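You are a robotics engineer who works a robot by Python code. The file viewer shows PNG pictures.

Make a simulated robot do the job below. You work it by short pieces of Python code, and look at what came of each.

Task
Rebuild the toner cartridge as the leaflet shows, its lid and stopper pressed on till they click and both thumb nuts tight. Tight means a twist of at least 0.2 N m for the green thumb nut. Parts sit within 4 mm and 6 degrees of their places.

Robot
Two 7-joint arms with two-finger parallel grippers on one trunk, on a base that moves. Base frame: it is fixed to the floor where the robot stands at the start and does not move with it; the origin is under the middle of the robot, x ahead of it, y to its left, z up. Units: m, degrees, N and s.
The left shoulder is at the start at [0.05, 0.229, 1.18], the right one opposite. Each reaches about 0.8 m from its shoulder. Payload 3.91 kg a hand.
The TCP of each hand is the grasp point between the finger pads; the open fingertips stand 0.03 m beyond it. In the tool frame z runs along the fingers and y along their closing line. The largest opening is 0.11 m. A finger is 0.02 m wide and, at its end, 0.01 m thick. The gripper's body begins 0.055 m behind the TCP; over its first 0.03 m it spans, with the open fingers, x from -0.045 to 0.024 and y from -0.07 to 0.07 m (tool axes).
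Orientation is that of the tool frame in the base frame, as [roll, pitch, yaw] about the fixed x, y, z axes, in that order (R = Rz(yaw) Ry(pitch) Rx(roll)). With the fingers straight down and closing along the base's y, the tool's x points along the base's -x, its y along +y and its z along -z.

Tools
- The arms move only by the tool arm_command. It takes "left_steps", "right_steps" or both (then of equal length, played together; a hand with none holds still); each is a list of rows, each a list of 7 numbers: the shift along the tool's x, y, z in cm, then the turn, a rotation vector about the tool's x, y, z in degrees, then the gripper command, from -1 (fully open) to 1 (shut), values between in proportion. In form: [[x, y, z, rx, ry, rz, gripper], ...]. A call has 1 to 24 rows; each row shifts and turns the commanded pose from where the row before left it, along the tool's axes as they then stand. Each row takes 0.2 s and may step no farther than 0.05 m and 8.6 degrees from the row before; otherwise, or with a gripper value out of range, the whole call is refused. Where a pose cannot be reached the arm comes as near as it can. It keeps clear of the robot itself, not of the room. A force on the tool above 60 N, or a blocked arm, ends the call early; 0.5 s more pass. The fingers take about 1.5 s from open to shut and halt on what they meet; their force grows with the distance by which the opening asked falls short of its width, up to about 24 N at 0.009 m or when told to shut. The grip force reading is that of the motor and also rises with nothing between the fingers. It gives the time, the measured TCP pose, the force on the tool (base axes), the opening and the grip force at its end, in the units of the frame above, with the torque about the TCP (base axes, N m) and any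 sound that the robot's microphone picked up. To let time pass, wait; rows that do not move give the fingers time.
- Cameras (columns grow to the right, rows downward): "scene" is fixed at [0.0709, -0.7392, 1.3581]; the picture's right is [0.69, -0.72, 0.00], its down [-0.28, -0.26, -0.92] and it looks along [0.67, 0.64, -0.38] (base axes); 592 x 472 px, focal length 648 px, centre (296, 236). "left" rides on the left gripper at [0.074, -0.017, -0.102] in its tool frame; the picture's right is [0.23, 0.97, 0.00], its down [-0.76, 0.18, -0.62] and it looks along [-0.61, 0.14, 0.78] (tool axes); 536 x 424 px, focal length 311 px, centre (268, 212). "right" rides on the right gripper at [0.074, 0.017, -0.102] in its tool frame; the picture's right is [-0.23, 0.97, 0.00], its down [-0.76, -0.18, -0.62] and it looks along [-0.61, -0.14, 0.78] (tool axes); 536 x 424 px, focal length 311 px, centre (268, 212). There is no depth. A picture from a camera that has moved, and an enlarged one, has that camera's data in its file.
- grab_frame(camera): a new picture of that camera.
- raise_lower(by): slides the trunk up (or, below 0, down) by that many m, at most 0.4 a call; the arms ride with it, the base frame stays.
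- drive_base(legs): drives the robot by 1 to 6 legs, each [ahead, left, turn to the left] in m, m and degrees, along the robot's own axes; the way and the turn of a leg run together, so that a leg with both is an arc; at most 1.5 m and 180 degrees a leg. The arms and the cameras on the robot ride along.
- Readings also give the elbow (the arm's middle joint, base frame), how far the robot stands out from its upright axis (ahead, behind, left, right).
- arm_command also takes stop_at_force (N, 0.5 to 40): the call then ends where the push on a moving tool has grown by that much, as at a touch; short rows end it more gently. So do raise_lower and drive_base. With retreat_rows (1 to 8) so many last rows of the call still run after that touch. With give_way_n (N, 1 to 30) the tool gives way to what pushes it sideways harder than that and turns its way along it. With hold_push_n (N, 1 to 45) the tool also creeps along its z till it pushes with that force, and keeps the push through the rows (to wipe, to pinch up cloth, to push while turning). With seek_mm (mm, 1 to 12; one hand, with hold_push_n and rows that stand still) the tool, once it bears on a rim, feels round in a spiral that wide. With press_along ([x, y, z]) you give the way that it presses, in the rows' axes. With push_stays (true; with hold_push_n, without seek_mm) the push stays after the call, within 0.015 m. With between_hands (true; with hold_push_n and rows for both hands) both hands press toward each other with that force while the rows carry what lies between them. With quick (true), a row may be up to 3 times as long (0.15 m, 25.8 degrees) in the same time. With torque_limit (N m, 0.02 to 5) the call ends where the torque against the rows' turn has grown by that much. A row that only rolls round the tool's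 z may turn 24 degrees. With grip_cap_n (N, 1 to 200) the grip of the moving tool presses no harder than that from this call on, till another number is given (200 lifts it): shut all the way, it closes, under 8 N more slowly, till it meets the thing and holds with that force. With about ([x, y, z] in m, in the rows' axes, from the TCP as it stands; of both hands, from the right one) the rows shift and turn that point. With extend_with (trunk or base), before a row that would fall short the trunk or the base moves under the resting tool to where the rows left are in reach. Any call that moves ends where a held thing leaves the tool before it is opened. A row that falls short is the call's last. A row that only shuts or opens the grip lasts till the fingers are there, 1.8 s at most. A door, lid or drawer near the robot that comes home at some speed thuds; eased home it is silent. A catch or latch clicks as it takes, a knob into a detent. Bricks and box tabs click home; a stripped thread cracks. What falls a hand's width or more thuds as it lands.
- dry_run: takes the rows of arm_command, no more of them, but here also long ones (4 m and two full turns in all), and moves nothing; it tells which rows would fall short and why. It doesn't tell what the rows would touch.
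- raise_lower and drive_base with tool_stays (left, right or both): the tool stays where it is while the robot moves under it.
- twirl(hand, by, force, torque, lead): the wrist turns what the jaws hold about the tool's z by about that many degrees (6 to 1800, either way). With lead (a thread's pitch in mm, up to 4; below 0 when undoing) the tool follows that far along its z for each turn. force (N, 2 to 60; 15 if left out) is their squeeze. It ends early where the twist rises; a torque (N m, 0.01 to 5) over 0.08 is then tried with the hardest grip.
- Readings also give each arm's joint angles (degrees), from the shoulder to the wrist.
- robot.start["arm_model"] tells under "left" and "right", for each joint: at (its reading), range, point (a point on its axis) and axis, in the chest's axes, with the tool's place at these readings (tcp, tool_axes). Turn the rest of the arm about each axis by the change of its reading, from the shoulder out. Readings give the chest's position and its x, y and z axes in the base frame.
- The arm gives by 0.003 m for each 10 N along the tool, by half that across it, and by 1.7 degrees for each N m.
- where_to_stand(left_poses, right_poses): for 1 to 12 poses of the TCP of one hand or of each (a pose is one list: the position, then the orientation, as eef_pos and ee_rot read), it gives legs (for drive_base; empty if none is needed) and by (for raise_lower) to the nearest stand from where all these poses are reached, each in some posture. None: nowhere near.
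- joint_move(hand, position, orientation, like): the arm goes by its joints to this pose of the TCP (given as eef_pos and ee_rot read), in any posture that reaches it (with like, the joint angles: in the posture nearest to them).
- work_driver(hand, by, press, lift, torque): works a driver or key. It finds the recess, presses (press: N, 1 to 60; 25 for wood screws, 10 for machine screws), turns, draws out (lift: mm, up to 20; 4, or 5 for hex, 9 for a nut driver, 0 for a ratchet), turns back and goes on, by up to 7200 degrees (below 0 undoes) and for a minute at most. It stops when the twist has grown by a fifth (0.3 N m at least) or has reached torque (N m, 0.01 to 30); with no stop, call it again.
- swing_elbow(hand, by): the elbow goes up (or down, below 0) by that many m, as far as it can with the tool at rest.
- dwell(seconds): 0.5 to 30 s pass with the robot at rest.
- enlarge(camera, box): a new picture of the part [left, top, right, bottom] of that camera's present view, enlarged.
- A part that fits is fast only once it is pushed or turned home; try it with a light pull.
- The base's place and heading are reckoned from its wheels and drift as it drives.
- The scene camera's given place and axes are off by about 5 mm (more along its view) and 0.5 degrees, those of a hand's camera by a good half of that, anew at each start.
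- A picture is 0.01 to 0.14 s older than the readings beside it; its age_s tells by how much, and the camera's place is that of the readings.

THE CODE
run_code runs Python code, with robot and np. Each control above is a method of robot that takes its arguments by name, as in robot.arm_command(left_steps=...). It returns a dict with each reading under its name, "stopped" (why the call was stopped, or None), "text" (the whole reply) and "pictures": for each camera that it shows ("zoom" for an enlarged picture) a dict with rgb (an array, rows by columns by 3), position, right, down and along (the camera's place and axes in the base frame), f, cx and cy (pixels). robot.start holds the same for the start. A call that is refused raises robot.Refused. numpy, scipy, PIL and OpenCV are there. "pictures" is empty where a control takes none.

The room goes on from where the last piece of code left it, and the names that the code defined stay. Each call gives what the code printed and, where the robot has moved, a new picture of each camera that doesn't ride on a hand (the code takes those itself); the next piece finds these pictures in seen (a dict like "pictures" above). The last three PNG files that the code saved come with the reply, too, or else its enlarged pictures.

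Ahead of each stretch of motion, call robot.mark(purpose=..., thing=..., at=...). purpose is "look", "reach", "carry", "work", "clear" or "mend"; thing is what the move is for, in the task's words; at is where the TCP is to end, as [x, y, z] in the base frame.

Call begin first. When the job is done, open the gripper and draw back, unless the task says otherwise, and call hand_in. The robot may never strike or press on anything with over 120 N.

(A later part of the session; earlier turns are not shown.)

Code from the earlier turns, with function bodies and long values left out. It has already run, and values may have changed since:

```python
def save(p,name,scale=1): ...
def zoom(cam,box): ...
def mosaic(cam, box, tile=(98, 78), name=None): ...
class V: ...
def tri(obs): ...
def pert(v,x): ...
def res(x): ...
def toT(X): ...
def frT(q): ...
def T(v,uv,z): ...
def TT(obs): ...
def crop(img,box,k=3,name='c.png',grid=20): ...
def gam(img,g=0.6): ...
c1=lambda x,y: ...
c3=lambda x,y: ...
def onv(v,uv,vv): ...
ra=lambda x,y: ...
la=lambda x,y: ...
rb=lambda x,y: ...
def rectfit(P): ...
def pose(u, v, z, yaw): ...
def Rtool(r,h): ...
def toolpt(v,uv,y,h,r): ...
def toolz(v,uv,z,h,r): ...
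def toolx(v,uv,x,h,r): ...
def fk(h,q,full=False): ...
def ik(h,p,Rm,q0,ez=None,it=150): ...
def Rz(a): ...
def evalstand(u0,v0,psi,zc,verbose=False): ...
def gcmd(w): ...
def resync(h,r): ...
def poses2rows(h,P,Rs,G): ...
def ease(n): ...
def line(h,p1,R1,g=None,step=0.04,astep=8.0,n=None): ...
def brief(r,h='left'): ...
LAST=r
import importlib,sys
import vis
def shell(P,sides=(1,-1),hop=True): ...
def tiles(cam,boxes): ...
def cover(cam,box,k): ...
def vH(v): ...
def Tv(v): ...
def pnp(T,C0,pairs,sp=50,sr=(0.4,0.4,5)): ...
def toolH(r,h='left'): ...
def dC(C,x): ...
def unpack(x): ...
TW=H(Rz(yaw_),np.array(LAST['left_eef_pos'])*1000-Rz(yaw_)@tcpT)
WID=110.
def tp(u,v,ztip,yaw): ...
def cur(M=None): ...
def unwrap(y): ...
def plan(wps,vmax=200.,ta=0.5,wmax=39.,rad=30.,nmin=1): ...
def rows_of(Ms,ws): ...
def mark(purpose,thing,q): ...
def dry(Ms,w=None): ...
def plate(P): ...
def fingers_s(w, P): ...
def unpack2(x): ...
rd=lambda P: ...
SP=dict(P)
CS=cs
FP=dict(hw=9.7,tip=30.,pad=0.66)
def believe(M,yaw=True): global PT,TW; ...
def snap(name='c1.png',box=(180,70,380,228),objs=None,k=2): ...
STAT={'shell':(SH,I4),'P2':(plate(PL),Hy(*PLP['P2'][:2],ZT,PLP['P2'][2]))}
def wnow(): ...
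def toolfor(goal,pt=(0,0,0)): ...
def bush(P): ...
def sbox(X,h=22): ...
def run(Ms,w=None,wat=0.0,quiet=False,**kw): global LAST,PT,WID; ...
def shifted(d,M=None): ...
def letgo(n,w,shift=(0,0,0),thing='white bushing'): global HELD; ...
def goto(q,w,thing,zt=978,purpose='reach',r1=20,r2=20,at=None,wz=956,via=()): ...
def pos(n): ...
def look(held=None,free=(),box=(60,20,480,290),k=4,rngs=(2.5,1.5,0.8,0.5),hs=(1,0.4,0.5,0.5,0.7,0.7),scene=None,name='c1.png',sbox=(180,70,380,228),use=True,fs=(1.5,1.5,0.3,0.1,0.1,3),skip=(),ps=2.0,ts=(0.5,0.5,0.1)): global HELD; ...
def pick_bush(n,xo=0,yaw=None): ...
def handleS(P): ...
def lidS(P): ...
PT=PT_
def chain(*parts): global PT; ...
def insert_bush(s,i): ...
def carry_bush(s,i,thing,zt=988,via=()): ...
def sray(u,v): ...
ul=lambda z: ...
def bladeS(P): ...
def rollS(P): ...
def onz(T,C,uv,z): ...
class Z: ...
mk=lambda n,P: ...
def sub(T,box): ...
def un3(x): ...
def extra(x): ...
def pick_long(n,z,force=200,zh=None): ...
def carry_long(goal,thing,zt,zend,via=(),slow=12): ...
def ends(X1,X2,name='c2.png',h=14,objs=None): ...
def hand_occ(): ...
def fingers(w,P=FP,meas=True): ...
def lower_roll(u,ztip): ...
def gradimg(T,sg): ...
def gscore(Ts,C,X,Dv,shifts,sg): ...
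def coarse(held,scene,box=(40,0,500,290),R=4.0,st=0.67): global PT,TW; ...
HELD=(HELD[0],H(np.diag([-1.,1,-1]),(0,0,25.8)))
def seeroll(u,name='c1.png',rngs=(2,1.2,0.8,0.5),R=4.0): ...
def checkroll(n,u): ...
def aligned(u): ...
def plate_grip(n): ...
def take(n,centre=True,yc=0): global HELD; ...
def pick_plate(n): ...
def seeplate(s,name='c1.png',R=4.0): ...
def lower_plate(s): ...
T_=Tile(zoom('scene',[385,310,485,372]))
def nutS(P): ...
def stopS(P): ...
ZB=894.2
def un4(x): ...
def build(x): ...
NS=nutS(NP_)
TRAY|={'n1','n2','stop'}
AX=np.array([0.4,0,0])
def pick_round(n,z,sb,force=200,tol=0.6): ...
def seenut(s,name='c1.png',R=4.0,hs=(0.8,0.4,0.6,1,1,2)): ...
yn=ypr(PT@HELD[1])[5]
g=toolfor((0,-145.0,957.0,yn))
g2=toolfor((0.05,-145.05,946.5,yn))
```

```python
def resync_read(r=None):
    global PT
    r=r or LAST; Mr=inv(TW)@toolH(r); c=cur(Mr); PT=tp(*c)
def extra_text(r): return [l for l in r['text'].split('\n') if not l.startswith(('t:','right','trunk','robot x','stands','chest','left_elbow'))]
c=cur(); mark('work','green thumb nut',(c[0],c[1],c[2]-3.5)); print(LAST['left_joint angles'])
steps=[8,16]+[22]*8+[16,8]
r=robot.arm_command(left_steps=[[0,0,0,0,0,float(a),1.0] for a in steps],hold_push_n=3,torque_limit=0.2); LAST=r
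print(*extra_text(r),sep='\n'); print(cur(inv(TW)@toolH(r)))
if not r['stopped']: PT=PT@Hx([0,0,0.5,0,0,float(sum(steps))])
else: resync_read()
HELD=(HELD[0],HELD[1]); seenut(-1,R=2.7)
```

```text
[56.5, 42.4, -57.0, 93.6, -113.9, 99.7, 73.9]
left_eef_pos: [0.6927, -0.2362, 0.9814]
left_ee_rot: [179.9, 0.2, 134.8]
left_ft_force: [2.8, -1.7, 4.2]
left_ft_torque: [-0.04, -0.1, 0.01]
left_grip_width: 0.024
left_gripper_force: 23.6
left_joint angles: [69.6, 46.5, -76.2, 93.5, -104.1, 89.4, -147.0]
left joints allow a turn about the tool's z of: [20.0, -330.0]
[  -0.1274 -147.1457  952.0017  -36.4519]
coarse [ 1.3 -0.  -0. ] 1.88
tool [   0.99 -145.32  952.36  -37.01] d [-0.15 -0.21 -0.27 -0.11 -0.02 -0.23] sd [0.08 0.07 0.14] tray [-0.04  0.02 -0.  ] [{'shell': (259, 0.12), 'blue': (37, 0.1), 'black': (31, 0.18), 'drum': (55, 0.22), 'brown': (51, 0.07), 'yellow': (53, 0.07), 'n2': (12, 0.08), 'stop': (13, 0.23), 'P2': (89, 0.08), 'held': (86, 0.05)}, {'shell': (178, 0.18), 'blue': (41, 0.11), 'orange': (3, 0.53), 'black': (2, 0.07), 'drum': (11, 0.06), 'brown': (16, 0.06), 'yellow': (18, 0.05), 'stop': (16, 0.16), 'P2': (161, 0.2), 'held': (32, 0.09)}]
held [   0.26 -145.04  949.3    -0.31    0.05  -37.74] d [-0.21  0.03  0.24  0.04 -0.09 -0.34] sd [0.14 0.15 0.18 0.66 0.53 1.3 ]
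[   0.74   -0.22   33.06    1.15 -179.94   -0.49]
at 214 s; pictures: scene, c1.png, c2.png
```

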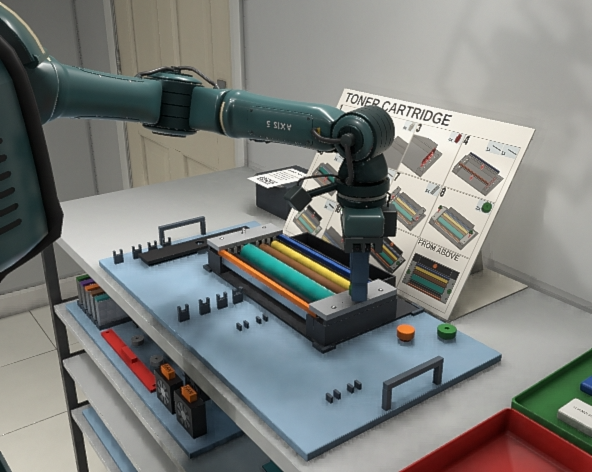

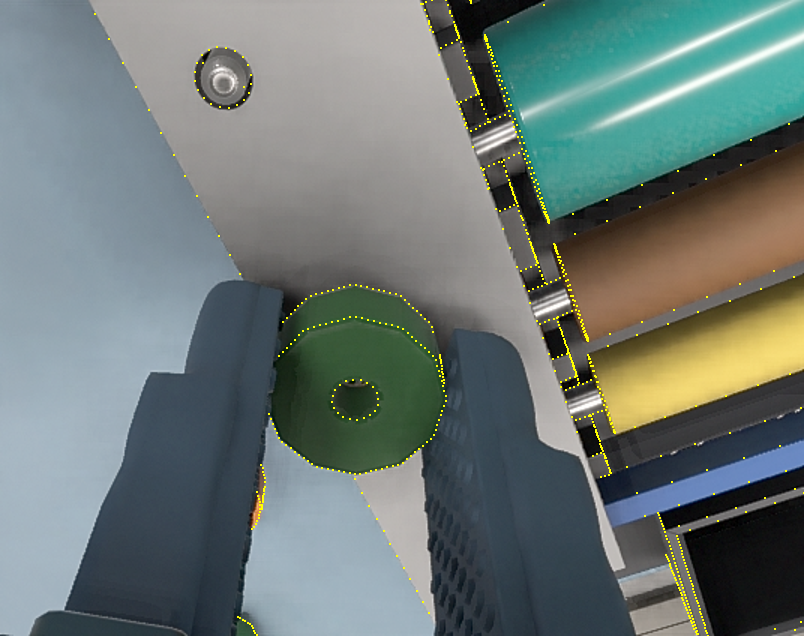

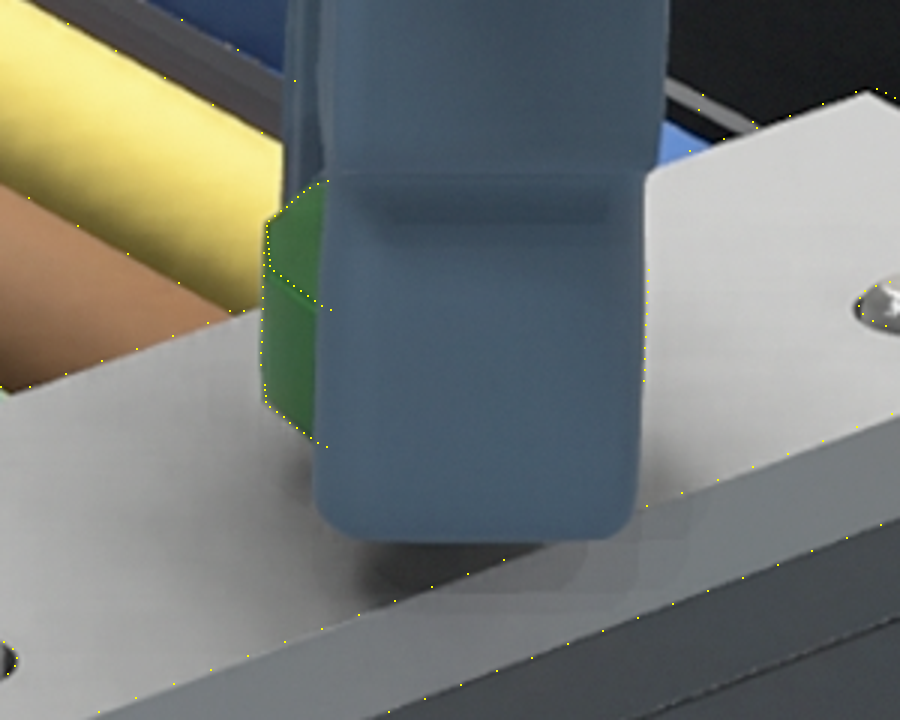

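```python
r=robot.twirl(hand='left',by=1500,force=15,torque=0.3,lead=1.0); LAST=r
print(*extra_text(r),sep='\n'); print(r['t'],cur(inv(TW)@toolH(r)),[k for k in r if not k.startswith(('left','right'))])
```

```text
left_eef_pos: [0.693, -0.236, 0.9787]
left_ee_rot: [179.2, 0.8, 133.6]
left_ft_force: [0.4, -0.2, 0.8]
left_mean force: [-0.26, -0.05, 0.06]
left_ft_torque: [0.02, -0.01, 0.01]
left_grip_width: 0.0376
left_gripper_force: 0.0
left_joint angles: [70.1, 46.7, -77.6, 94.3, -104.7, 88.5, -147.2]
fingers rolled: 1080.0
strokes: 7
278.3 [   1.3063 -147.1359  949.0095  -37.8832] ['stopped', 'text', 't', 'trunk travel left (down, up)', 'robot x, y, heading', 'stands out', 'chest position', 'chest axes', 'fingers rolled', 'strokes', 'pictures']
at 278 s; pictures: scene
```

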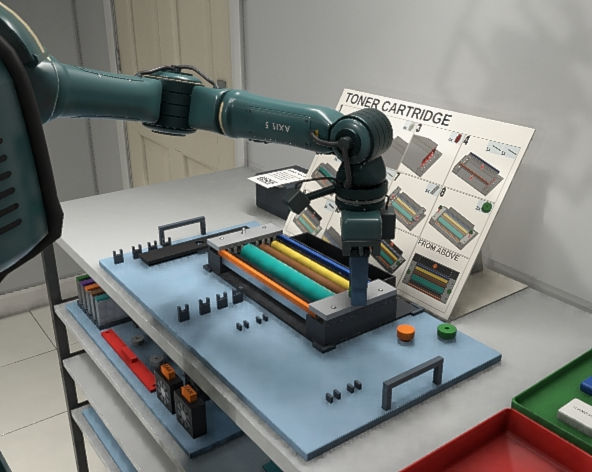

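```python
print(r['stopped']); print(r['text'])
STAT['n1']=(NS,Hy(0.1,-145.0,946.3,ypr(PT@HELD[1])[5])); HELD=None; WID=37.6; resync_read()
def level(M):  # tilt of the tool, degrees
    return np.degrees(M[:2,2]).round(2)
print(level(inv(TW)@toolH(r)))
PT=inv(TW)@toolH(r); coarse(None,None,R=2.7)
Tm,_=look(free=['n1'],fs=(.5,.5,1,.5,.5,6),scene=sbox((0,-145,955),h=24),rngs=(2,1.2,0.8,0.5),box=(40,0,500,290),sbox=(150,40,410,246),ts=(.1,.1,.02)); print(level(Tm))
```

```text
None
t: 278.3
left_eef_pos: [0.693, -0.236, 0.9787]
left_ee_rot: [179.2, 0.8, 133.6]
left_ft_force: [0.4, -0.2, 0.8]
left_mean force: [-0.26, -0.05, 0.06]
left_ft_torque: [0.02, -0.01, 0.01]
left_grip_width: 0.0376
left_gripper_force: 0.0
left_joint angles: [70.1, 46.7, -77.6, 94.3, -104.7, 88.5, -147.2]
left_elbow: [0.615, 0.052, 1.179]
right_eef_pos: [0.1806, -0.5486, 0.8419]
right_ee_rot: [179.8, 0.0, 97.3]
right_ft_force: [-0.8, 0.9, 0.1]
right_mean force: [0.11, 0.02, 0.08]
right_ft_torque: [-0.03, 0.02, 0.02]
right_grip_width: 0.1104
right_gripper_force: 0.0
right_joint angles: [-27.8, 40.6, -4.2, 130.2, -147.2, 92.5, -102.6]
right_elbow: [-0.1165, -0.5107, 1.0366]
trunk travel left (down, up): [-0.472, 0.031]
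robot x, y, heading: [0.1507, -0.1689, -32.8]
stands out: [0.536, 0.295, 0.509, 0.502]
chest position: [0.1522, -0.1713, 1.2528]
chest axes: [[0.8398, -0.5429, 0.0], [0.5429, 0.8398, 0.0], [0.0, 0.0, 1.0]]
fingers rolled: 1080.0
strokes: 7
[1.12 0.14]
coarse [-1.4  2.   0.6] 1.99
tool [   0.16 -144.88  949.61  -38.13] d [ 0.22  0.27 -0.04 -0.14  0.21 -0.25] sd [0.07 0.06 0.13] tray [-0.    0.06  0.  ] [{'shell': (219, 0.13), 'R3': (1, 0.16), 'R2': (6, 0.09), 'blue': (33, 0.13), 'black': (32, 0.16), 'drum': (57, 0.3), 'brown': (51, 0.1), 'yellow': (49, 0.03), 'n2': (29, 0.07), 'stop': (40, 0.08), 'P2': (111, 0.08), 'n1': (99, 0.08)}, {'shell': (176, 0.19), 'blue': (39, 0.12), 'orange': (3, 0.46), 'black': (2, 0.09), 'drum': (11, 0.05), 'brown': (16, 0.05), 'yellow': (18, 0.07), 'stop': (16, 0.12), 'P2': (156, 0.2), 'n1': (28, 0.12)}]
n1 [   0.24 -144.95  946.5    -0.1     0.1   -42.72]
[ 0.92 -0.  ]
at 278 s; pictures: c1.png
```

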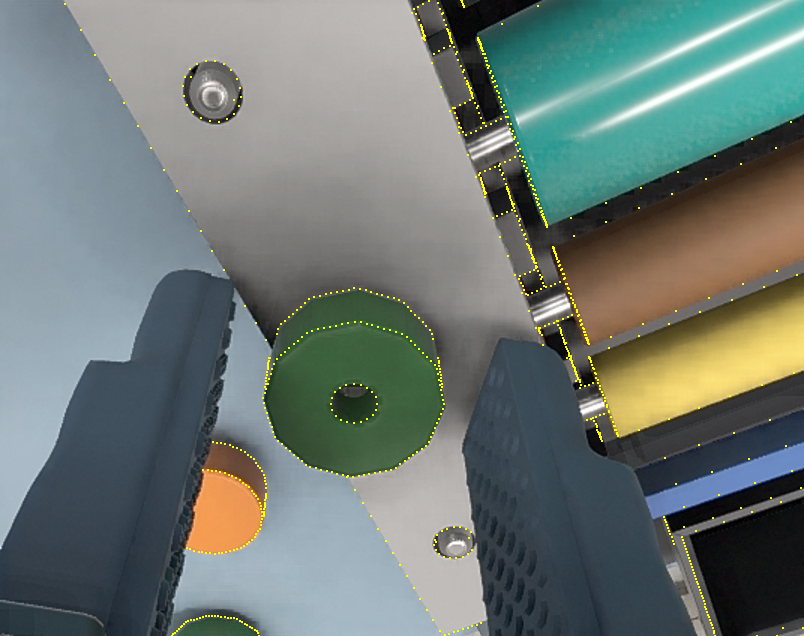

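```python
r=robot.twirl(hand='left',by=720,force=15,torque=0.3,lead=1.0); LAST=r
print(r['stopped']); print(*extra_text(r),sep='\n'); print(r['t'],cur(inv(TW)@toolH(r)),level(inv(TW)@toolH(r)))
```

```text
the twist at the wrist rose to the torque asked for
left_eef_pos: [0.6927, -0.2365, 0.9784]
left_ee_rot: [-179.1, 0.2, -68.4]
left_ft_force: [-0.5, -0.3, 0.1]
left_mean force: [0.1, 0.01, -0.02]
left_ft_torque: [0.0, -0.01, -0.01]
left_grip_width: 0.0375
left_gripper_force: 0.0
left_joint angles: [61.3, 44.2, -65.1, 93.8, -110.7, 95.5, 8.6]
fingers rolled: 379.0
strokes: 5
stopped: the twist at the wrist rose to the torque asked for
321.5 [  -0.0624 -145.4135  949.3145  119.8713] [0.68 0.62]
at 322 s; pictures: scene
```

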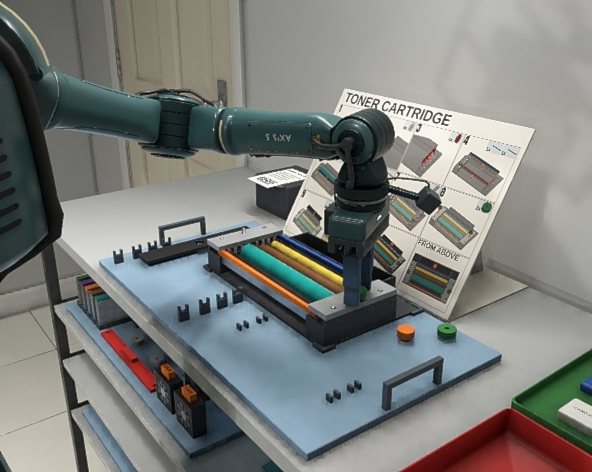

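```python
WID=37.5; PT=inv(TW)@toolH(r); coarse(None,None,R=2.7)
best=None
for a in (-42,-32,-22):
    STAT['n1']=(NS,Hy(0.2,-145.0,946.2,a))
    Tm,_=look(free=['n1'],fs=(.5,.5,1,.5,.5,6),scene=sbox((0,-145,955),h=24),rngs=(1.5,0.8,0.5),box=(40,0,500,290),sbox=(150,40,410,246),ts=(.1,.1,.02),use=(a==-22))
print(level(Tm))
T_=Tile(zoom('scene',sbox((0,-145,955)))); draw(sub(T_,(146,116,446,356)),CS,[],'c2.png',k=3)
```

```text
/workdir/runs/start0/vis.py:45: RuntimeWarning: invalid value encountered in sqrt
  c=r/D; sn=np.sqrt(1-c*c)
Traceback (most recent call last):
  File "code88", line 2, in <module>
    WID=37.5; PT=inv(TW)@toolH(r); coarse(None,None,R=2.7)
                                   ~~~~~~^^^^^^^^^^^^^^^^^
  File "code66", line 22, in coarse
    S=[samples(a,M,C,occ,2.5) for a,M in ob]; X=np.concatenate([s[2] for s in S]); Dv=np.concatenate([s[3] for s in S])
       ~~~~~~~^^^^^^^^^^^^^^^
ValueError: cannot convert float NaN to integer
at 322 s; pictures: 1873_zoom.png, 1874_zoom.png, 1875_zoom.png
```

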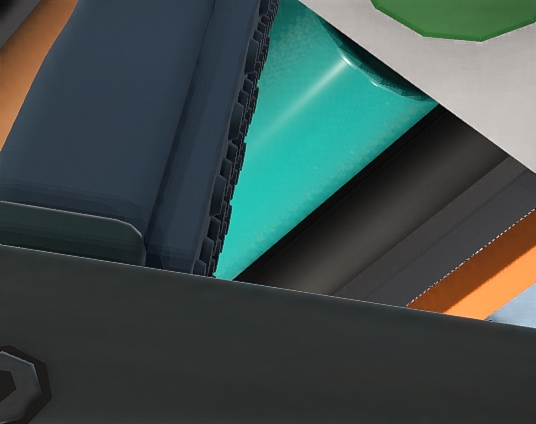

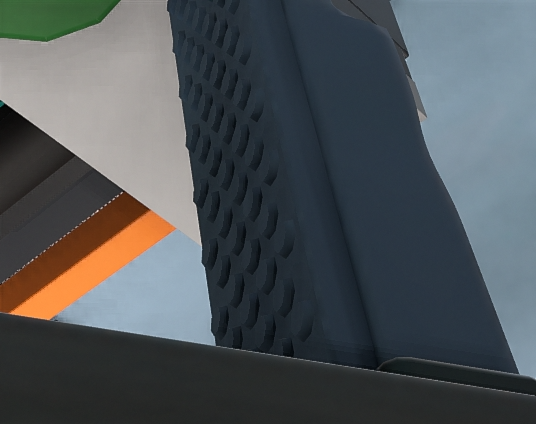

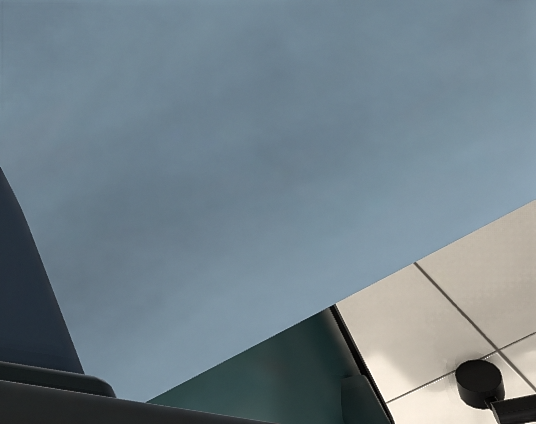

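```python
s=open('vis.py').read().replace("c=r/D; sn=np.sqrt(1-c*c)","c=min(r/D,0.999); sn=np.sqrt(1-c*c)"); open('vis.py','w').write(s); importlib.reload(vis); from vis import *
coarse(None,None,R=2.7)
for a in (-42,-32,-22):
    STAT['n1']=(NS,Hy(0.2,-145.0,946.2,a))
    Tm,_=look(free=['n1'],fs=(.5,.5,1,.5,.5,6),scene=sbox((0,-145,955),h=24),rngs=(1.5,0.8,0.5),box=(40,0,500,290),sbox=(150,40,410,246),ts=(.1,.1,.02),use=(a==-22))
print(level(Tm))
T_=Tile(zoom('scene',sbox((0,-145,955)))); draw(sub(T_,(146,116,446,356)),CS,[],'c2.png',k=3)
```

```text
Traceback (most recent call last):
  File "code89", line 2, in <module>
    s=open('vis.py').read().replace("c=r/D; sn=np.sqrt(1-c*c)","c=min(r/D,0.999); sn=np.sqrt(1-c*c)"); open('vis.py','w').write(s); importlib.reload(vis); from vis import *
                                                                                                                                    ~~~~~~~~~~~~~~~~^^^^^
ImportError: module vis not in sys.modules
at 322 s; pictures: none, as the robot has not moved
```

```python
exec(open('vis.py').read(),globals())
coarse(None,None,R=2.7)
for a in (-42,-32,-22):
    STAT['n1']=(NS,Hy(0.2,-145.0,946.2,a))
    Tm,_=look(free=['n1'],fs=(.5,.5,1,.5,.5,6),scene=sbox((0,-145,955),h=24),rngs=(1.5,0.8,0.5),box=(40,0,500,290),sbox=(150,40,410,246),ts=(.1,.1,.02),use=(a==-22))
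print(level(Tm))
T_=Tile(zoom('scene',sbox((0,-145,955)))); draw(sub(T_,(146,116,446,356)),CS,[],'c2.png',k=3)
```

```text
coarse [-0.   0.6 -0.7] 2.19
tool [  -0.14 -144.69  948.59  119.92] d [-0.06  0.07 -0.03 -0.02  0.12  0.05] sd [0.1  0.08 0.15] tray [0.   0.03 0.  ] [{'shell': (163, 0.08), 'blue': (34, 0.14), 'orange': (13, 0.27), 'black': (15, 0.05), 'drum': (17, 0.3), 'brown': (12, 0.12), 'yellow': (32, 0.15), 'stop': (8, 0.23), 'P2': (103, 0.16), 'n1': (99, 0.12)}, {'shell': (150, 0.14), 'blue': (31, 0.24), 'orange': (4, 0.44), 'black': (2, 0.08), 'drum': (11, 0.04), 'brown': (13, 0.02), 'yellow': (15, 0.16), 'stop': (16, 0.13), 'P2': (151, 0.21), 'n1': (39, 0.13)}]
n1 [   0.49 -144.73  945.73   -0.04    0.06  -46.19]
tool [  -0.16 -144.7   948.59  119.92] d [-0.08  0.07 -0.04 -0.03  0.11  0.05] sd [0.1  0.08 0.15] tray [0.   0.03 0.  ] [{'shell': (165, 0.08), 'blue': (35, 0.14), 'orange': (13, 0.27), 'black': (15, 0.05), 'drum': (17, 0.3), 'brown': (12, 0.12), 'yellow': (32, 0.16), 'stop': (8, 0.22), 'P2': (103, 0.16), 'n1': (99, 0.05)}, {'shell': (148, 0.14), 'blue': (30, 0.24), 'orange': (4, 0.44), 'black': (2, 0.1), 'drum': (11, 0.04), 'brown': (13, 0.03), 'yellow': (15, 0.18), 'stop': (16, 0.12), 'P2': (151, 0.2), 'n1': (39, 0.12)}]
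n1 [   0.49 -144.72  945.78   -0.      0.18  -24.48]
tool [  -0.13 -144.71  948.57  119.92] d [-0.05  0.06 -0.05 -0.    0.13  0.05] sd [0.1  0.08 0.15] tray [0.   0.03 0.  ] [{'shell': (161, 0.08), 'blue': (34, 0.15), 'orange': (13, 0.28), 'black': (15, 0.05), 'drum': (17, 0.3), 'brown': (12, 0.12), 'yellow': (32, 0.15), 'stop': (8, 0.23), 'P2': (104, 0.16), 'n1': (99, 0.04)}, {'shell': (149, 0.14), 'blue': (30, 0.23), 'orange': (4, 0.44), 'black': (2, 0.08), 'drum': (11, 0.03), 'brown': (13, 0.02), 'yellow': (15, 0.17), 'stop': (16, 0.13), 'P2': (151, 0.2), 'n1': (40, 0.08)}]
n1 [   0.51 -144.69  945.72   -0.      0.11  -22.73]
[0.56 0.62]
at 322 s; pictures: c1.png, c2.png
```

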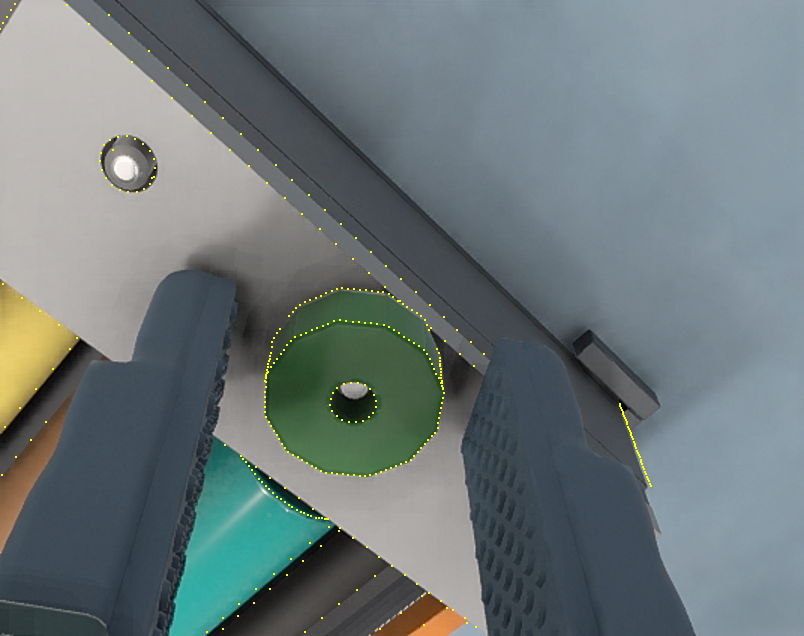

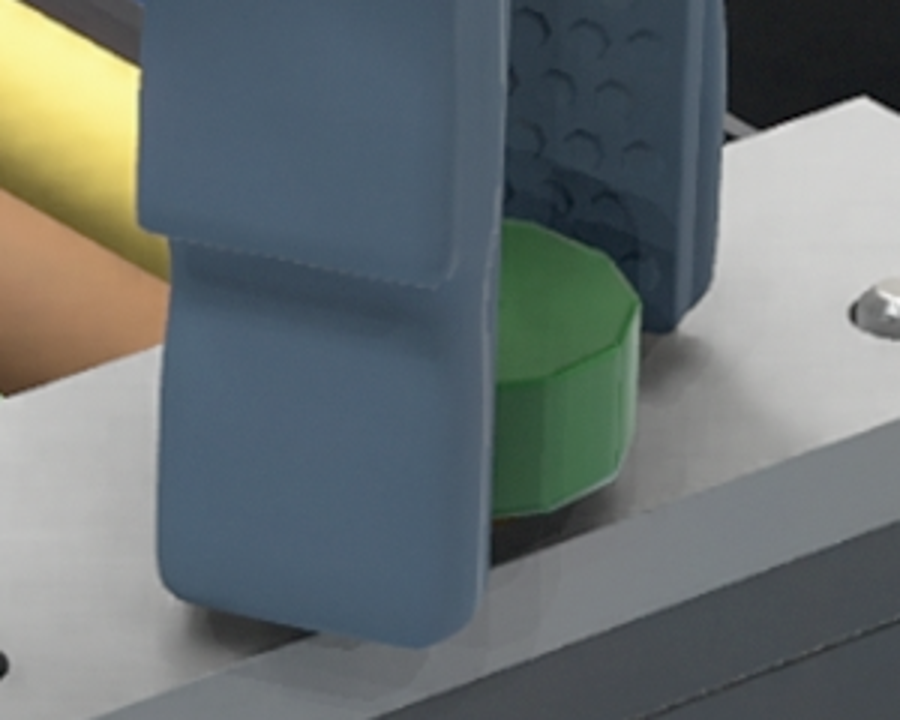

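```python
STAT['P2']=(STAT['P2'][0],Hy(0.3,-144.9,937.0,0.1))
c=cur(); mark('clear','green thumb nut',(c[0],c[1],978))
b=pos('n2'); STAT['n2']=(NS,Hy(b[0],b[1],ZB,b[3]+90)); b=pos('n2'); yw=unwrap(b[3]); print(yw)
goto((b[0],b[1],922,yw),34,'green thumb nut',at=(b[0],b[1],899),zt=980,wz=968,r1=10,r2=22)
print(level(inv(TW)@toolH(LAST)))
coarse(None,None,R=3.4)
Tm,_=look(free=['n2'],rngs=(2,1.2,0.8,0.5),scene=[385,310,485,372],box=(20,0,500,290),sbox=(110,0,440,261),fs=(1,1,0.3,0.05,0.05,2),ts=(.2,.2,.02)); print(LAST['left_joint angles'],level(Tm))
```

```text
113.99000000000001
t 323.6 cmd [  88.8 -227.1  922.   114. ] read [  88.6 -227.   921.9  113.8] F [ 0.6 -0.1 -0.1] Tz 0.03 w 34.2 gf 0.1
[0.09 0.04]
coarse [-2.1  0.6 -0.1] 2.92
tool [  87.09 -226.75  922.91  113.93] d [ 0.36 -0.24  0.96  0.01  0.03 -0.06] sd [0.28 0.27 0.38] tray [ 0.06 -0.2   0.  ] [{'shell': (19, 0.01), 'n2': (98, 0.03), 'stop': (35, 0.11)}, {'shell': (16, 0.07), 'n2': (79, 0.07), 'stop': (82, 0.09)}]
n2 [  88.9  -227.07  894.16    0.     -0.01  114.2 ]
[69.7, 21.2, -68.8, 52.0, -113.1, 88.6, -13.9] [-0.03  0.01]
at 324 s; pictures: scene, c1.png
```

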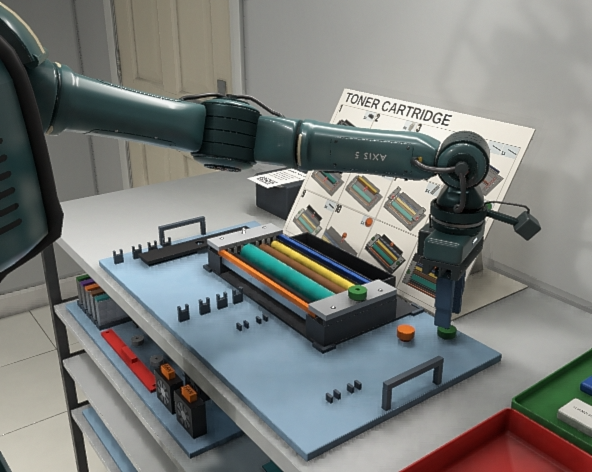

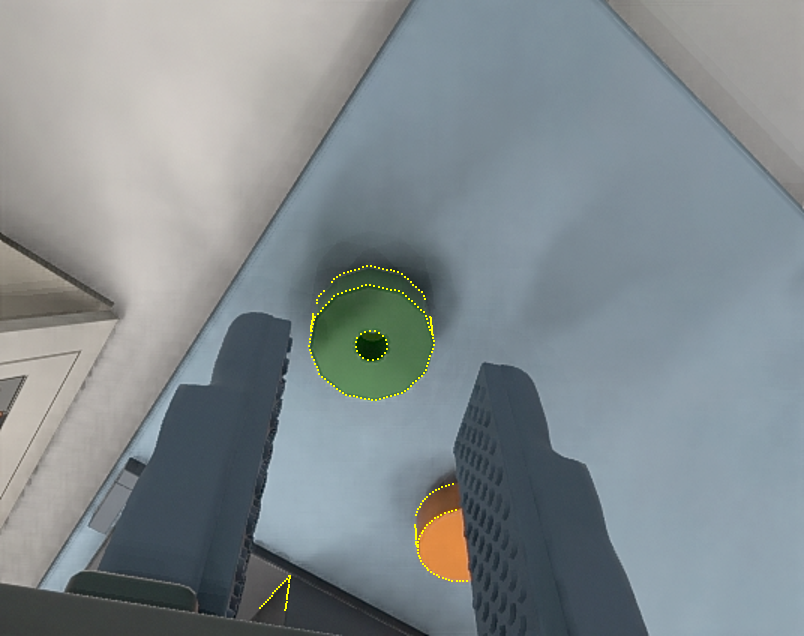

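```python
def pick_round(n,z,sb,force=200,tol=0.6):
    b=pos(n); yw=unwrap(b[3]); p=b[:3]+Rz(yw)@[AX[0],0,0]; c=cur()
    r=run(plan([(p[0],p[1],c[2]-8,yw,4),(p[0],p[1],z,yw)],vmax=30,ta=0.4),stop_at_force=4)
    if r['stopped']: return False
    look(free=[n],rngs=(2,1.2,0.8,0.5),scene=sb,name=None,fs=(.5,.5,0.2,0.05,0.05,1),ts=(.1,.1,.02))
    d=(inv(PT)@STAT[n][1])[:3,3]-AX; d[2]=0; print('off',d.round(2))
    r=run([shifted(PT[:3,:3]@d)]*4 if np.abs(d).max()>tol else [PT],0,grip_cap_n=force)
    take(n); return r['left_gripper_force']>15
if pick_round('n2',898.7,[385,310,485,372]):
    c=cur(); g=toolfor((0,SP['vp'],960,204)); print(g)
    dry(plan([(c[0],c[1],980,unwrap(c[3])),(g[0],g[1],980,g[3]),g]))
    goto(g,WID,'green thumb nut',zt=980,purpose='carry',r1=25,r2=12,at=(g[0],g[1],953))
    seenut(1); print(LAST['left_joint angles'])
```

```text
t 325.2 cmd [  88.7 -226.7  898.7  114.2] read [  87.6 -226.7  897.2  113.8] F [ 0.1  0.6 -0.3] Tz 0.03 w 34.2 gf 0.0
tool [  88.28 -227.43  898.39  114.08] d [-0.46 -0.73 -0.31  0.    0.01 -0.12] sd [0.27 0.25 0.38] tray [ 0.03 -0.03  0.  ] [{'n2': (99, 0.04), 'stop': (26, 0.12)}, {'shell': (16, 0.05), 'n2': (34, 0.09), 'stop': (82, 0.11)}]
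n2 [  89.18 -227.24  894.17    0.     -0.01  114.35]
off [-0.21 -0.9   0.  ]
t 326.3 cmd [  89.  -226.9  898.4  114.1] read [  89.3 -226.5  897.   113.6] F [-0.3 -0.3  0.3] Tz 0.0 w 24.6 gf 23.7
[ -0.3654 144.9583 964.2207 203.9961]
16 every row is in reach
t 330.1 cmd [  -0.4  145.   964.2 -156. ] read [   1.9  144.3  963.1 -156. ] F [ 0.5  0.3 -0.4] Tz 0.03 w 24.6 gf 24.1
coarse [ 2.7 -2.7 -1.3] 2.18
tool [   2.55  141.8   962.72 -155.89] d [ 0.22 -0.49 -0.18  0.2   0.12  0.11] sd [0.08 0.08 0.11] tray [-0.   -0.03  0.  ] [{'shell': (146, 0.25), 'lid': (63, 0.08), 'blue': (51, 0.07), 'orange': (18, 0.13), 'black': (14, 0.1), 'drum': (55, 0.18), 'brown': (72, 0.16), 'yellow': (60, 0.07), 'P1': (97, 0.28), 'held': (88, 0.03)}, {'shell': (157, 0.13), 'W4': (28, 0.13), 'W3': (32, 0.14), 'W2': (34, 0.37), 'lid': (22, 0.38), 'W1': (19, 0.24), 'blue': (16, 0.06), 'orange': (34, 0.13), 'black': (23, 0.09), 'drum': (31, 0.07), 'brown': (24, 0.09), 'yellow': (22, 0.07), 'P1': (189, 0.19), 'held': (71, 0.07)}]
held [   2.62  142.13  958.64   -0.07   -0.17 -155.88] d [ 0.19 -0.13  0.14  0.17 -0.15  0.02] sd [0.12 0.11 0.11 0.45 0.39 1.16]
[  0.2   -0.27  34.08   0.03 179.83   0.1 ]
[43.5, 87.6, -54.6, 98.4, -93.5, 79.3, 59.3]
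at 330 s; pictures: scene, c1.png, c2.png
```

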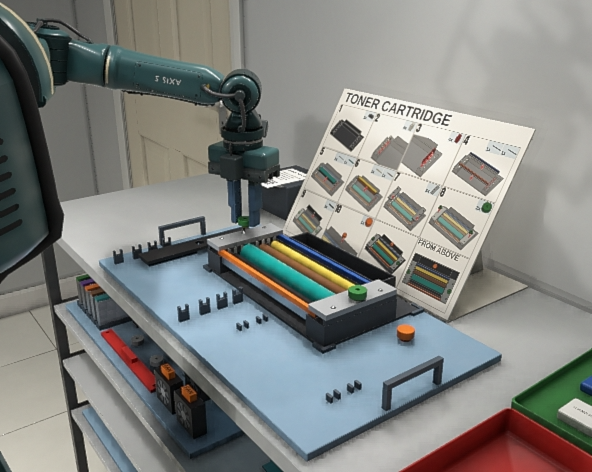

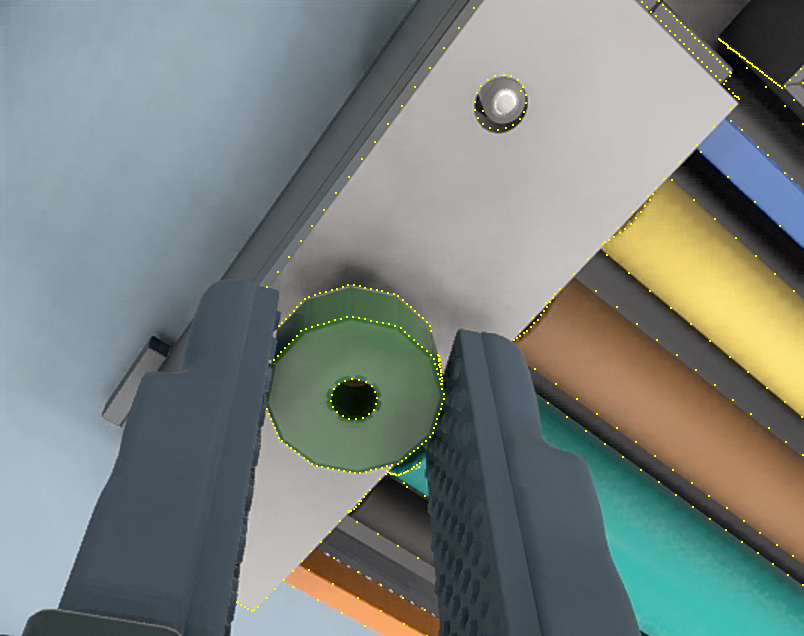

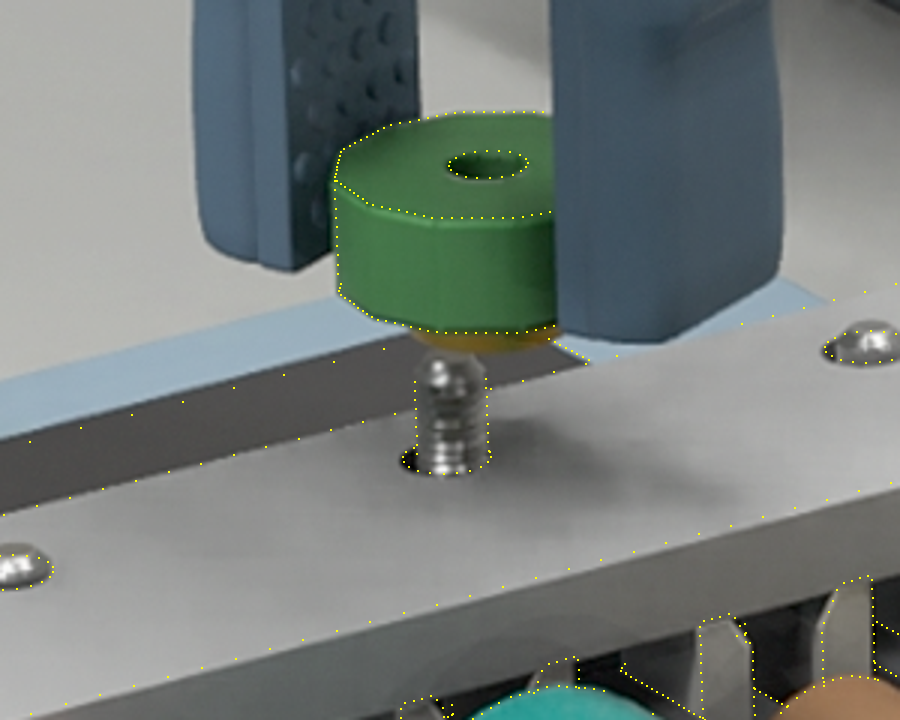

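```python
import inspect
print(cur(), WID, HELD is not None)
print(np.round(ypr(PT@HELD[1]),2))
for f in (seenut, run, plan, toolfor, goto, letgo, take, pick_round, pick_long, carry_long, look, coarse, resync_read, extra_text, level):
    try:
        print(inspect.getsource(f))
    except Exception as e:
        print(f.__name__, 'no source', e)
```

```text
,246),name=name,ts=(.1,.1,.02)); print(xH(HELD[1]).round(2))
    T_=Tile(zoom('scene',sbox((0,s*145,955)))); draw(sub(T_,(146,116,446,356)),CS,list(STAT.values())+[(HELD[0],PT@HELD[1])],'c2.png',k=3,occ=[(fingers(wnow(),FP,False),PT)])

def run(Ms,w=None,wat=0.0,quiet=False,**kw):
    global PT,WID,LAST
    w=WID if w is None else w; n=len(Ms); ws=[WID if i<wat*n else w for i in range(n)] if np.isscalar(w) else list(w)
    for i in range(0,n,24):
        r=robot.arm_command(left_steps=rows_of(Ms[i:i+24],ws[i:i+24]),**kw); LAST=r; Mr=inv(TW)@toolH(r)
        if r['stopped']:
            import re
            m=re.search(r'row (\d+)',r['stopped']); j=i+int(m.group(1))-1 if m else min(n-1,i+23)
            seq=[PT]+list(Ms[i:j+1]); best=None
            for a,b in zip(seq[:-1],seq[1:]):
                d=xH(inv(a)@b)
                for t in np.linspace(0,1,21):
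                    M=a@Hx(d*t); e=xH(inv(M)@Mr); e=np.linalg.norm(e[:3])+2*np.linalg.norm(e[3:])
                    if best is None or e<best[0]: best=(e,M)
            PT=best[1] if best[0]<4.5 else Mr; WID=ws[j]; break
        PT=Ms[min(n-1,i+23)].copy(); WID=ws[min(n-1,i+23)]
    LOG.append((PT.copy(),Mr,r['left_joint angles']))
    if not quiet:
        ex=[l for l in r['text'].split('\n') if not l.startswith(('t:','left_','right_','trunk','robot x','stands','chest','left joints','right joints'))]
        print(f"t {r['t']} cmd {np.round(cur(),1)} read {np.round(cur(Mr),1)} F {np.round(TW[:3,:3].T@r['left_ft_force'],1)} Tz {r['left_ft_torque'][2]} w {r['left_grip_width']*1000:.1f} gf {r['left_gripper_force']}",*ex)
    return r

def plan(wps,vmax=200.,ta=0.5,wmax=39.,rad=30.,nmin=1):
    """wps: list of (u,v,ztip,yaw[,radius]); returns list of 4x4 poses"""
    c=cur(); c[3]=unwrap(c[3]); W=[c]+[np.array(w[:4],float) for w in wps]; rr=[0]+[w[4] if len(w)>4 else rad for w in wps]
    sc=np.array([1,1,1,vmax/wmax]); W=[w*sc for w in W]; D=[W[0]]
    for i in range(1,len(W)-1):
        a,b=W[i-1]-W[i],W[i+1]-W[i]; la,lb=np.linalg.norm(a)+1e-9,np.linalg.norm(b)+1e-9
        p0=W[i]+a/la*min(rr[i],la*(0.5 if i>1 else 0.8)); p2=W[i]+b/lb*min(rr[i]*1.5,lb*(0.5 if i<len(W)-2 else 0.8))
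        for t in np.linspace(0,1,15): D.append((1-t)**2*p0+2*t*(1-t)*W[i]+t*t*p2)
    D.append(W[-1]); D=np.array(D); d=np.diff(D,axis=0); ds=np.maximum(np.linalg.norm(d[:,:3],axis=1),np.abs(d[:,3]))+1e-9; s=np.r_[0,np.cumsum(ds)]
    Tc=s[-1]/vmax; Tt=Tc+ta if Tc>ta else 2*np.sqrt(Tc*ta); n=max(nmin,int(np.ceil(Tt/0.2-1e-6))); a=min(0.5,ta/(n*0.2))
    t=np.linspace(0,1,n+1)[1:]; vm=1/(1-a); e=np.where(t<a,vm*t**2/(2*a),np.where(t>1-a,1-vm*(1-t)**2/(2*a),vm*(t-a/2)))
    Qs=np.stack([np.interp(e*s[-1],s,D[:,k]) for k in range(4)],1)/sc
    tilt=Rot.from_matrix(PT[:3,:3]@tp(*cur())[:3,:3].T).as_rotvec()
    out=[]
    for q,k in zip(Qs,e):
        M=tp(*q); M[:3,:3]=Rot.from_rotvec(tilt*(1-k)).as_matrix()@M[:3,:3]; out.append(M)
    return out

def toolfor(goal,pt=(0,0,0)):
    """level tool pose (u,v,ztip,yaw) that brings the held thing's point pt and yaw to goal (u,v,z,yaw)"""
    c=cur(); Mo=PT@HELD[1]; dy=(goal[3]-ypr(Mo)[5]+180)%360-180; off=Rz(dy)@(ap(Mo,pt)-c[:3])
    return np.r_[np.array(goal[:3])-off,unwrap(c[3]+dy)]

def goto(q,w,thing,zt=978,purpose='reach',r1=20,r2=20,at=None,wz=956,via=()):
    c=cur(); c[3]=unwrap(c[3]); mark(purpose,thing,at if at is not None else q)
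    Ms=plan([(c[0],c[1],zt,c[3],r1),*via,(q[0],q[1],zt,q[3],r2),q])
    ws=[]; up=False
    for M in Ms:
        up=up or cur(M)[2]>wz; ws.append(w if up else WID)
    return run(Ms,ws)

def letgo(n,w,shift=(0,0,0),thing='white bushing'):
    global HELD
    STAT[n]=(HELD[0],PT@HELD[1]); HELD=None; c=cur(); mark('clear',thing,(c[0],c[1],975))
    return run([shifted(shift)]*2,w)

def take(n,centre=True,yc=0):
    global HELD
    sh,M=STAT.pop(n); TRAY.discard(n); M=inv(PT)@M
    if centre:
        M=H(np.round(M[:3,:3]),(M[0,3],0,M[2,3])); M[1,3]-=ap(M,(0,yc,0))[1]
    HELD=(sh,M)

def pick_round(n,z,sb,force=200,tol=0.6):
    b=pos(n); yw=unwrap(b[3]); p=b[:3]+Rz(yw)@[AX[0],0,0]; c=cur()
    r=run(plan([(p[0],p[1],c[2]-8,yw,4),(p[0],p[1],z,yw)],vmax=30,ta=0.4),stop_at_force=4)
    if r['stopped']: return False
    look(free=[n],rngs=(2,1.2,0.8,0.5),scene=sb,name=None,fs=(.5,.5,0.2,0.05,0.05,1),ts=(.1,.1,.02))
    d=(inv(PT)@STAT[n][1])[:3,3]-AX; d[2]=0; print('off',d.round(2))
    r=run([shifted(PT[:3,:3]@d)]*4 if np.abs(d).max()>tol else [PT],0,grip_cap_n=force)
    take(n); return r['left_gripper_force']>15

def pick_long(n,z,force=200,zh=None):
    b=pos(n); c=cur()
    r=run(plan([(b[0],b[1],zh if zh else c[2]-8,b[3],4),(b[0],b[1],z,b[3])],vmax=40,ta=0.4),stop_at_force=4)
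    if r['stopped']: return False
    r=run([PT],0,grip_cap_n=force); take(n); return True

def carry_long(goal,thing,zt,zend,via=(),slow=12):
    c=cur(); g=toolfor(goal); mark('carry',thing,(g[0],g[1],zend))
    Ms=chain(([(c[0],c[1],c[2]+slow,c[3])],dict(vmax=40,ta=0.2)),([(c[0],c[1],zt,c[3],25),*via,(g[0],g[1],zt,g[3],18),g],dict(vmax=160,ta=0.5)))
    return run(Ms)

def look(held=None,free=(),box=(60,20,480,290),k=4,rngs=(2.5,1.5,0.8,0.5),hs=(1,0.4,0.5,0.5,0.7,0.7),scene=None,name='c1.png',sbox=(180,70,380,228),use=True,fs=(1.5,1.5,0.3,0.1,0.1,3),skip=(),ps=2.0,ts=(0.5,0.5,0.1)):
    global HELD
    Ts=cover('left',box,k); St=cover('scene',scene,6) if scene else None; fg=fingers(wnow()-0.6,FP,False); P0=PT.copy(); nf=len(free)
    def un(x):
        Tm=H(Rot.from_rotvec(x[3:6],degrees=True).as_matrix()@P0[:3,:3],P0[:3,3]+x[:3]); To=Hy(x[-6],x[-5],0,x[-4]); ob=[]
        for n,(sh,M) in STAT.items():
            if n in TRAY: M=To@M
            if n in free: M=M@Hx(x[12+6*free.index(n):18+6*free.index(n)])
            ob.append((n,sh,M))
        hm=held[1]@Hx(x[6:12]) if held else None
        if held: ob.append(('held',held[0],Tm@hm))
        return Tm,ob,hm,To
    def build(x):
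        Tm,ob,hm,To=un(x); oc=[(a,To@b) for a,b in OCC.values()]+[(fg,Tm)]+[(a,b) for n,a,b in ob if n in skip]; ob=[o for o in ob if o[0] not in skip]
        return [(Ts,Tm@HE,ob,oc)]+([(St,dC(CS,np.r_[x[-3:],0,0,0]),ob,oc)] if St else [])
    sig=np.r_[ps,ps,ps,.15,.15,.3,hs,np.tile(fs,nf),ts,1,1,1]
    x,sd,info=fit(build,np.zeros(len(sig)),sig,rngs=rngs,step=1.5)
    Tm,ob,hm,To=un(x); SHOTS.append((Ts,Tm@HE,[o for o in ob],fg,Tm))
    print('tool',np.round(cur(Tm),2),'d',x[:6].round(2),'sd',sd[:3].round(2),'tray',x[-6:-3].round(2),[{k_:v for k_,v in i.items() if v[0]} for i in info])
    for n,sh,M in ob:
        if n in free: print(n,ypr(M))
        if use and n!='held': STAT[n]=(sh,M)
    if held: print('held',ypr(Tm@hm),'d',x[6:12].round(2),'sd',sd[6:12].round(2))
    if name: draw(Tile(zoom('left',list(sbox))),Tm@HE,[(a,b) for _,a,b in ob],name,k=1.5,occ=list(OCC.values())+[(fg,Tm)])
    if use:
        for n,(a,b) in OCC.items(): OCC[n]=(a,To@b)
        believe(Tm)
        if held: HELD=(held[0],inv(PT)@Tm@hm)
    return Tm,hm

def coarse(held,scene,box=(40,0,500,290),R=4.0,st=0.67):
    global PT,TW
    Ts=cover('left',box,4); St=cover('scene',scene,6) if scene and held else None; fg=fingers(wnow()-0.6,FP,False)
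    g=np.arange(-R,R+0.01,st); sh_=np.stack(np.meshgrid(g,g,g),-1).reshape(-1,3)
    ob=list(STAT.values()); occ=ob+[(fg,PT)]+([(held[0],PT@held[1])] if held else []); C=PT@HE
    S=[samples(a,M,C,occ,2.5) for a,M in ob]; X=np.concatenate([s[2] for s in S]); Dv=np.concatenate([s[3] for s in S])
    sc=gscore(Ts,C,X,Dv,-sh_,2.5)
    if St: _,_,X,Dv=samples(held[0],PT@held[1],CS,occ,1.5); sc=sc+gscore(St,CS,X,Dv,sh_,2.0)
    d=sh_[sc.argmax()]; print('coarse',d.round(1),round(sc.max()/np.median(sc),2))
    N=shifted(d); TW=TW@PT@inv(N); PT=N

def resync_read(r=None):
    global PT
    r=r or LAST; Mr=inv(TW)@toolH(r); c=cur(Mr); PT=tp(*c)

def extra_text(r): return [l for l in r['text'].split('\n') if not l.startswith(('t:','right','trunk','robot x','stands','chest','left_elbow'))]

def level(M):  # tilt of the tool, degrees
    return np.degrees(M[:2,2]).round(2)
at 330 s; pictures: none, as the robot has not moved
```

```python
print(cur(), WID, HELD is not None)
print(np.round(ypr(PT@HELD[1]),2), level(PT))
seenut(1,R=2.0) if 'R' in inspect.signature(seenut).parameters else seenut(1)
```

```text
[   2.5497  141.8036  962.7236 -155.8937] 0 True
[   2.62  142.13  958.64   -0.07   -0.17 -155.88] [0. 0.]
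coarse [0. 0. 0.] 1.64
tool [   2.54  141.8   962.7  -155.88] d [-0.02 -0.02 -0.03  0.19  0.12  0.01] sd [0.08 0.09 0.11] tray [ 0.   -0.03  0.  ] [{'shell': (146, 0.26), 'lid': (63, 0.08), 'blue': (51, 0.07), 'orange': (18, 0.13), 'black': (12, 0.11), 'drum': (55, 0.19), 'brown': (72, 0.16), 'yellow': (60, 0.07), 'P1': (94, 0.25), 'held': (88, 0.04)}, {'shell': (158, 0.13), 'W4': (28, 0.13), 'W3': (32, 0.14), 'W2': (34, 0.37), 'lid': (22, 0.33), 'W1': (19, 0.25), 'blue': (16, 0.07), 'orange': (34, 0.13), 'black': (23, 0.09), 'drum': (31, 0.07), 'brown': (24, 0.09), 'yellow': (22, 0.07), 'P1': (190, 0.19), 'held': (71, 0.06)}]
held [   2.59  142.15  958.64   -0.15   -0.22 -155.86] d [-0.02  0.11  0.02  0.14 -0.02  0.01] sd [0.12 0.11 0.11 0.45 0.39 1.17]
[  0.19  -0.3   34.06   0.04 179.78   0.24]
at 330 s; pictures: c1.png, c2.png
```

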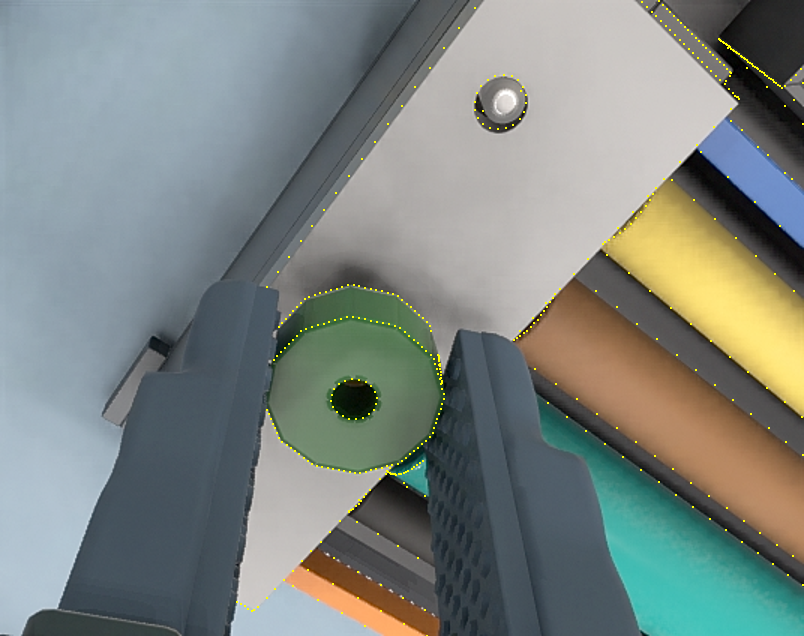

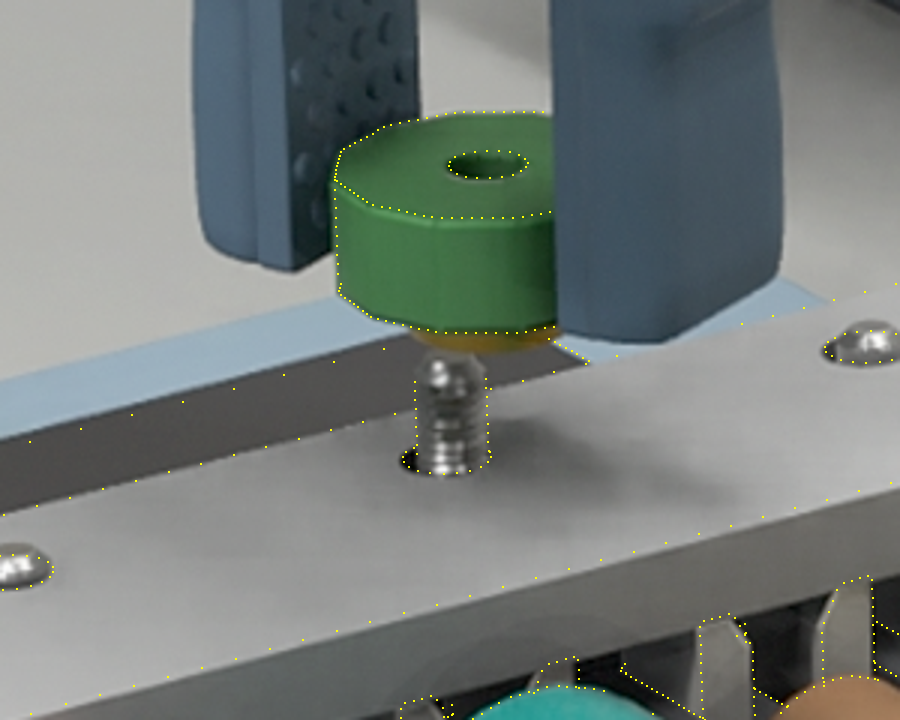

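```python
yn=ypr(PT@HELD[1])[5]; g=toolfor((0,145.1,957,yn)); g2=toolfor((0,145.1,949.2,yn))
mark('carry','left thumb nut',g2[:3])
r=run(plan([(*g,1.0),g2],vmax=6,ta=0.3),stop_at_force=3); seenut(1,R=2.7)
```

```text
t 332.6 cmd [  -0.1  144.7  955.5 -155.9] read [   2.3  144.9  955.4 -156. ] F [ 1.9  0.6 -1.3] Tz 0.03 w 24.6 gf 24.3 stopped in row 10 (left hand): the force on the tool changed by as much as was asked; the commanded pose now lies on the row's line, as far along as the tool got
coarse [-0.7  0.6  2. ] 1.89
tool [  -0.39  145.46  958.03 -155.92] d [ 0.35  0.06  0.59  0.15  0.09 -0.03] sd [0.08 0.08 0.11] tray [-0.01 -0.04  0.  ] [{'shell': (134, 0.31), 'lid': (69, 0.08), 'blue': (30, 0.08), 'orange': (15, 0.11), 'black': (7, 0.08), 'drum': (50, 0.16), 'brown': (65, 0.17), 'yellow': (53, 0.05), 'P1': (87, 0.16), 'held': (88, 0.03)}, {'shell': (152, 0.13), 'W4': (28, 0.12), 'W3': (32, 0.14), 'W2': (34, 0.38), 'lid': (18, 0.44), 'W1': (19, 0.26), 'blue': (16, 0.08), 'orange': (34, 0.12), 'black': (23, 0.08), 'drum': (31, 0.08), 'brown': (24, 0.09), 'yellow': (22, 0.07), 'P1': (186, 0.21), 'held': (71, 0.05)}]
held [  -0.29  145.81  953.99   -0.16   -0.14 -155.77] d [-0.06  0.13  0.02  0.16  0.1   0.12] sd [0.12 0.11 0.12 0.44 0.38 1.15]
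[  0.24  -0.27  34.04   0.23 179.86   0.26]
at 333 s; pictures: scene, c1.png, c2.png
```

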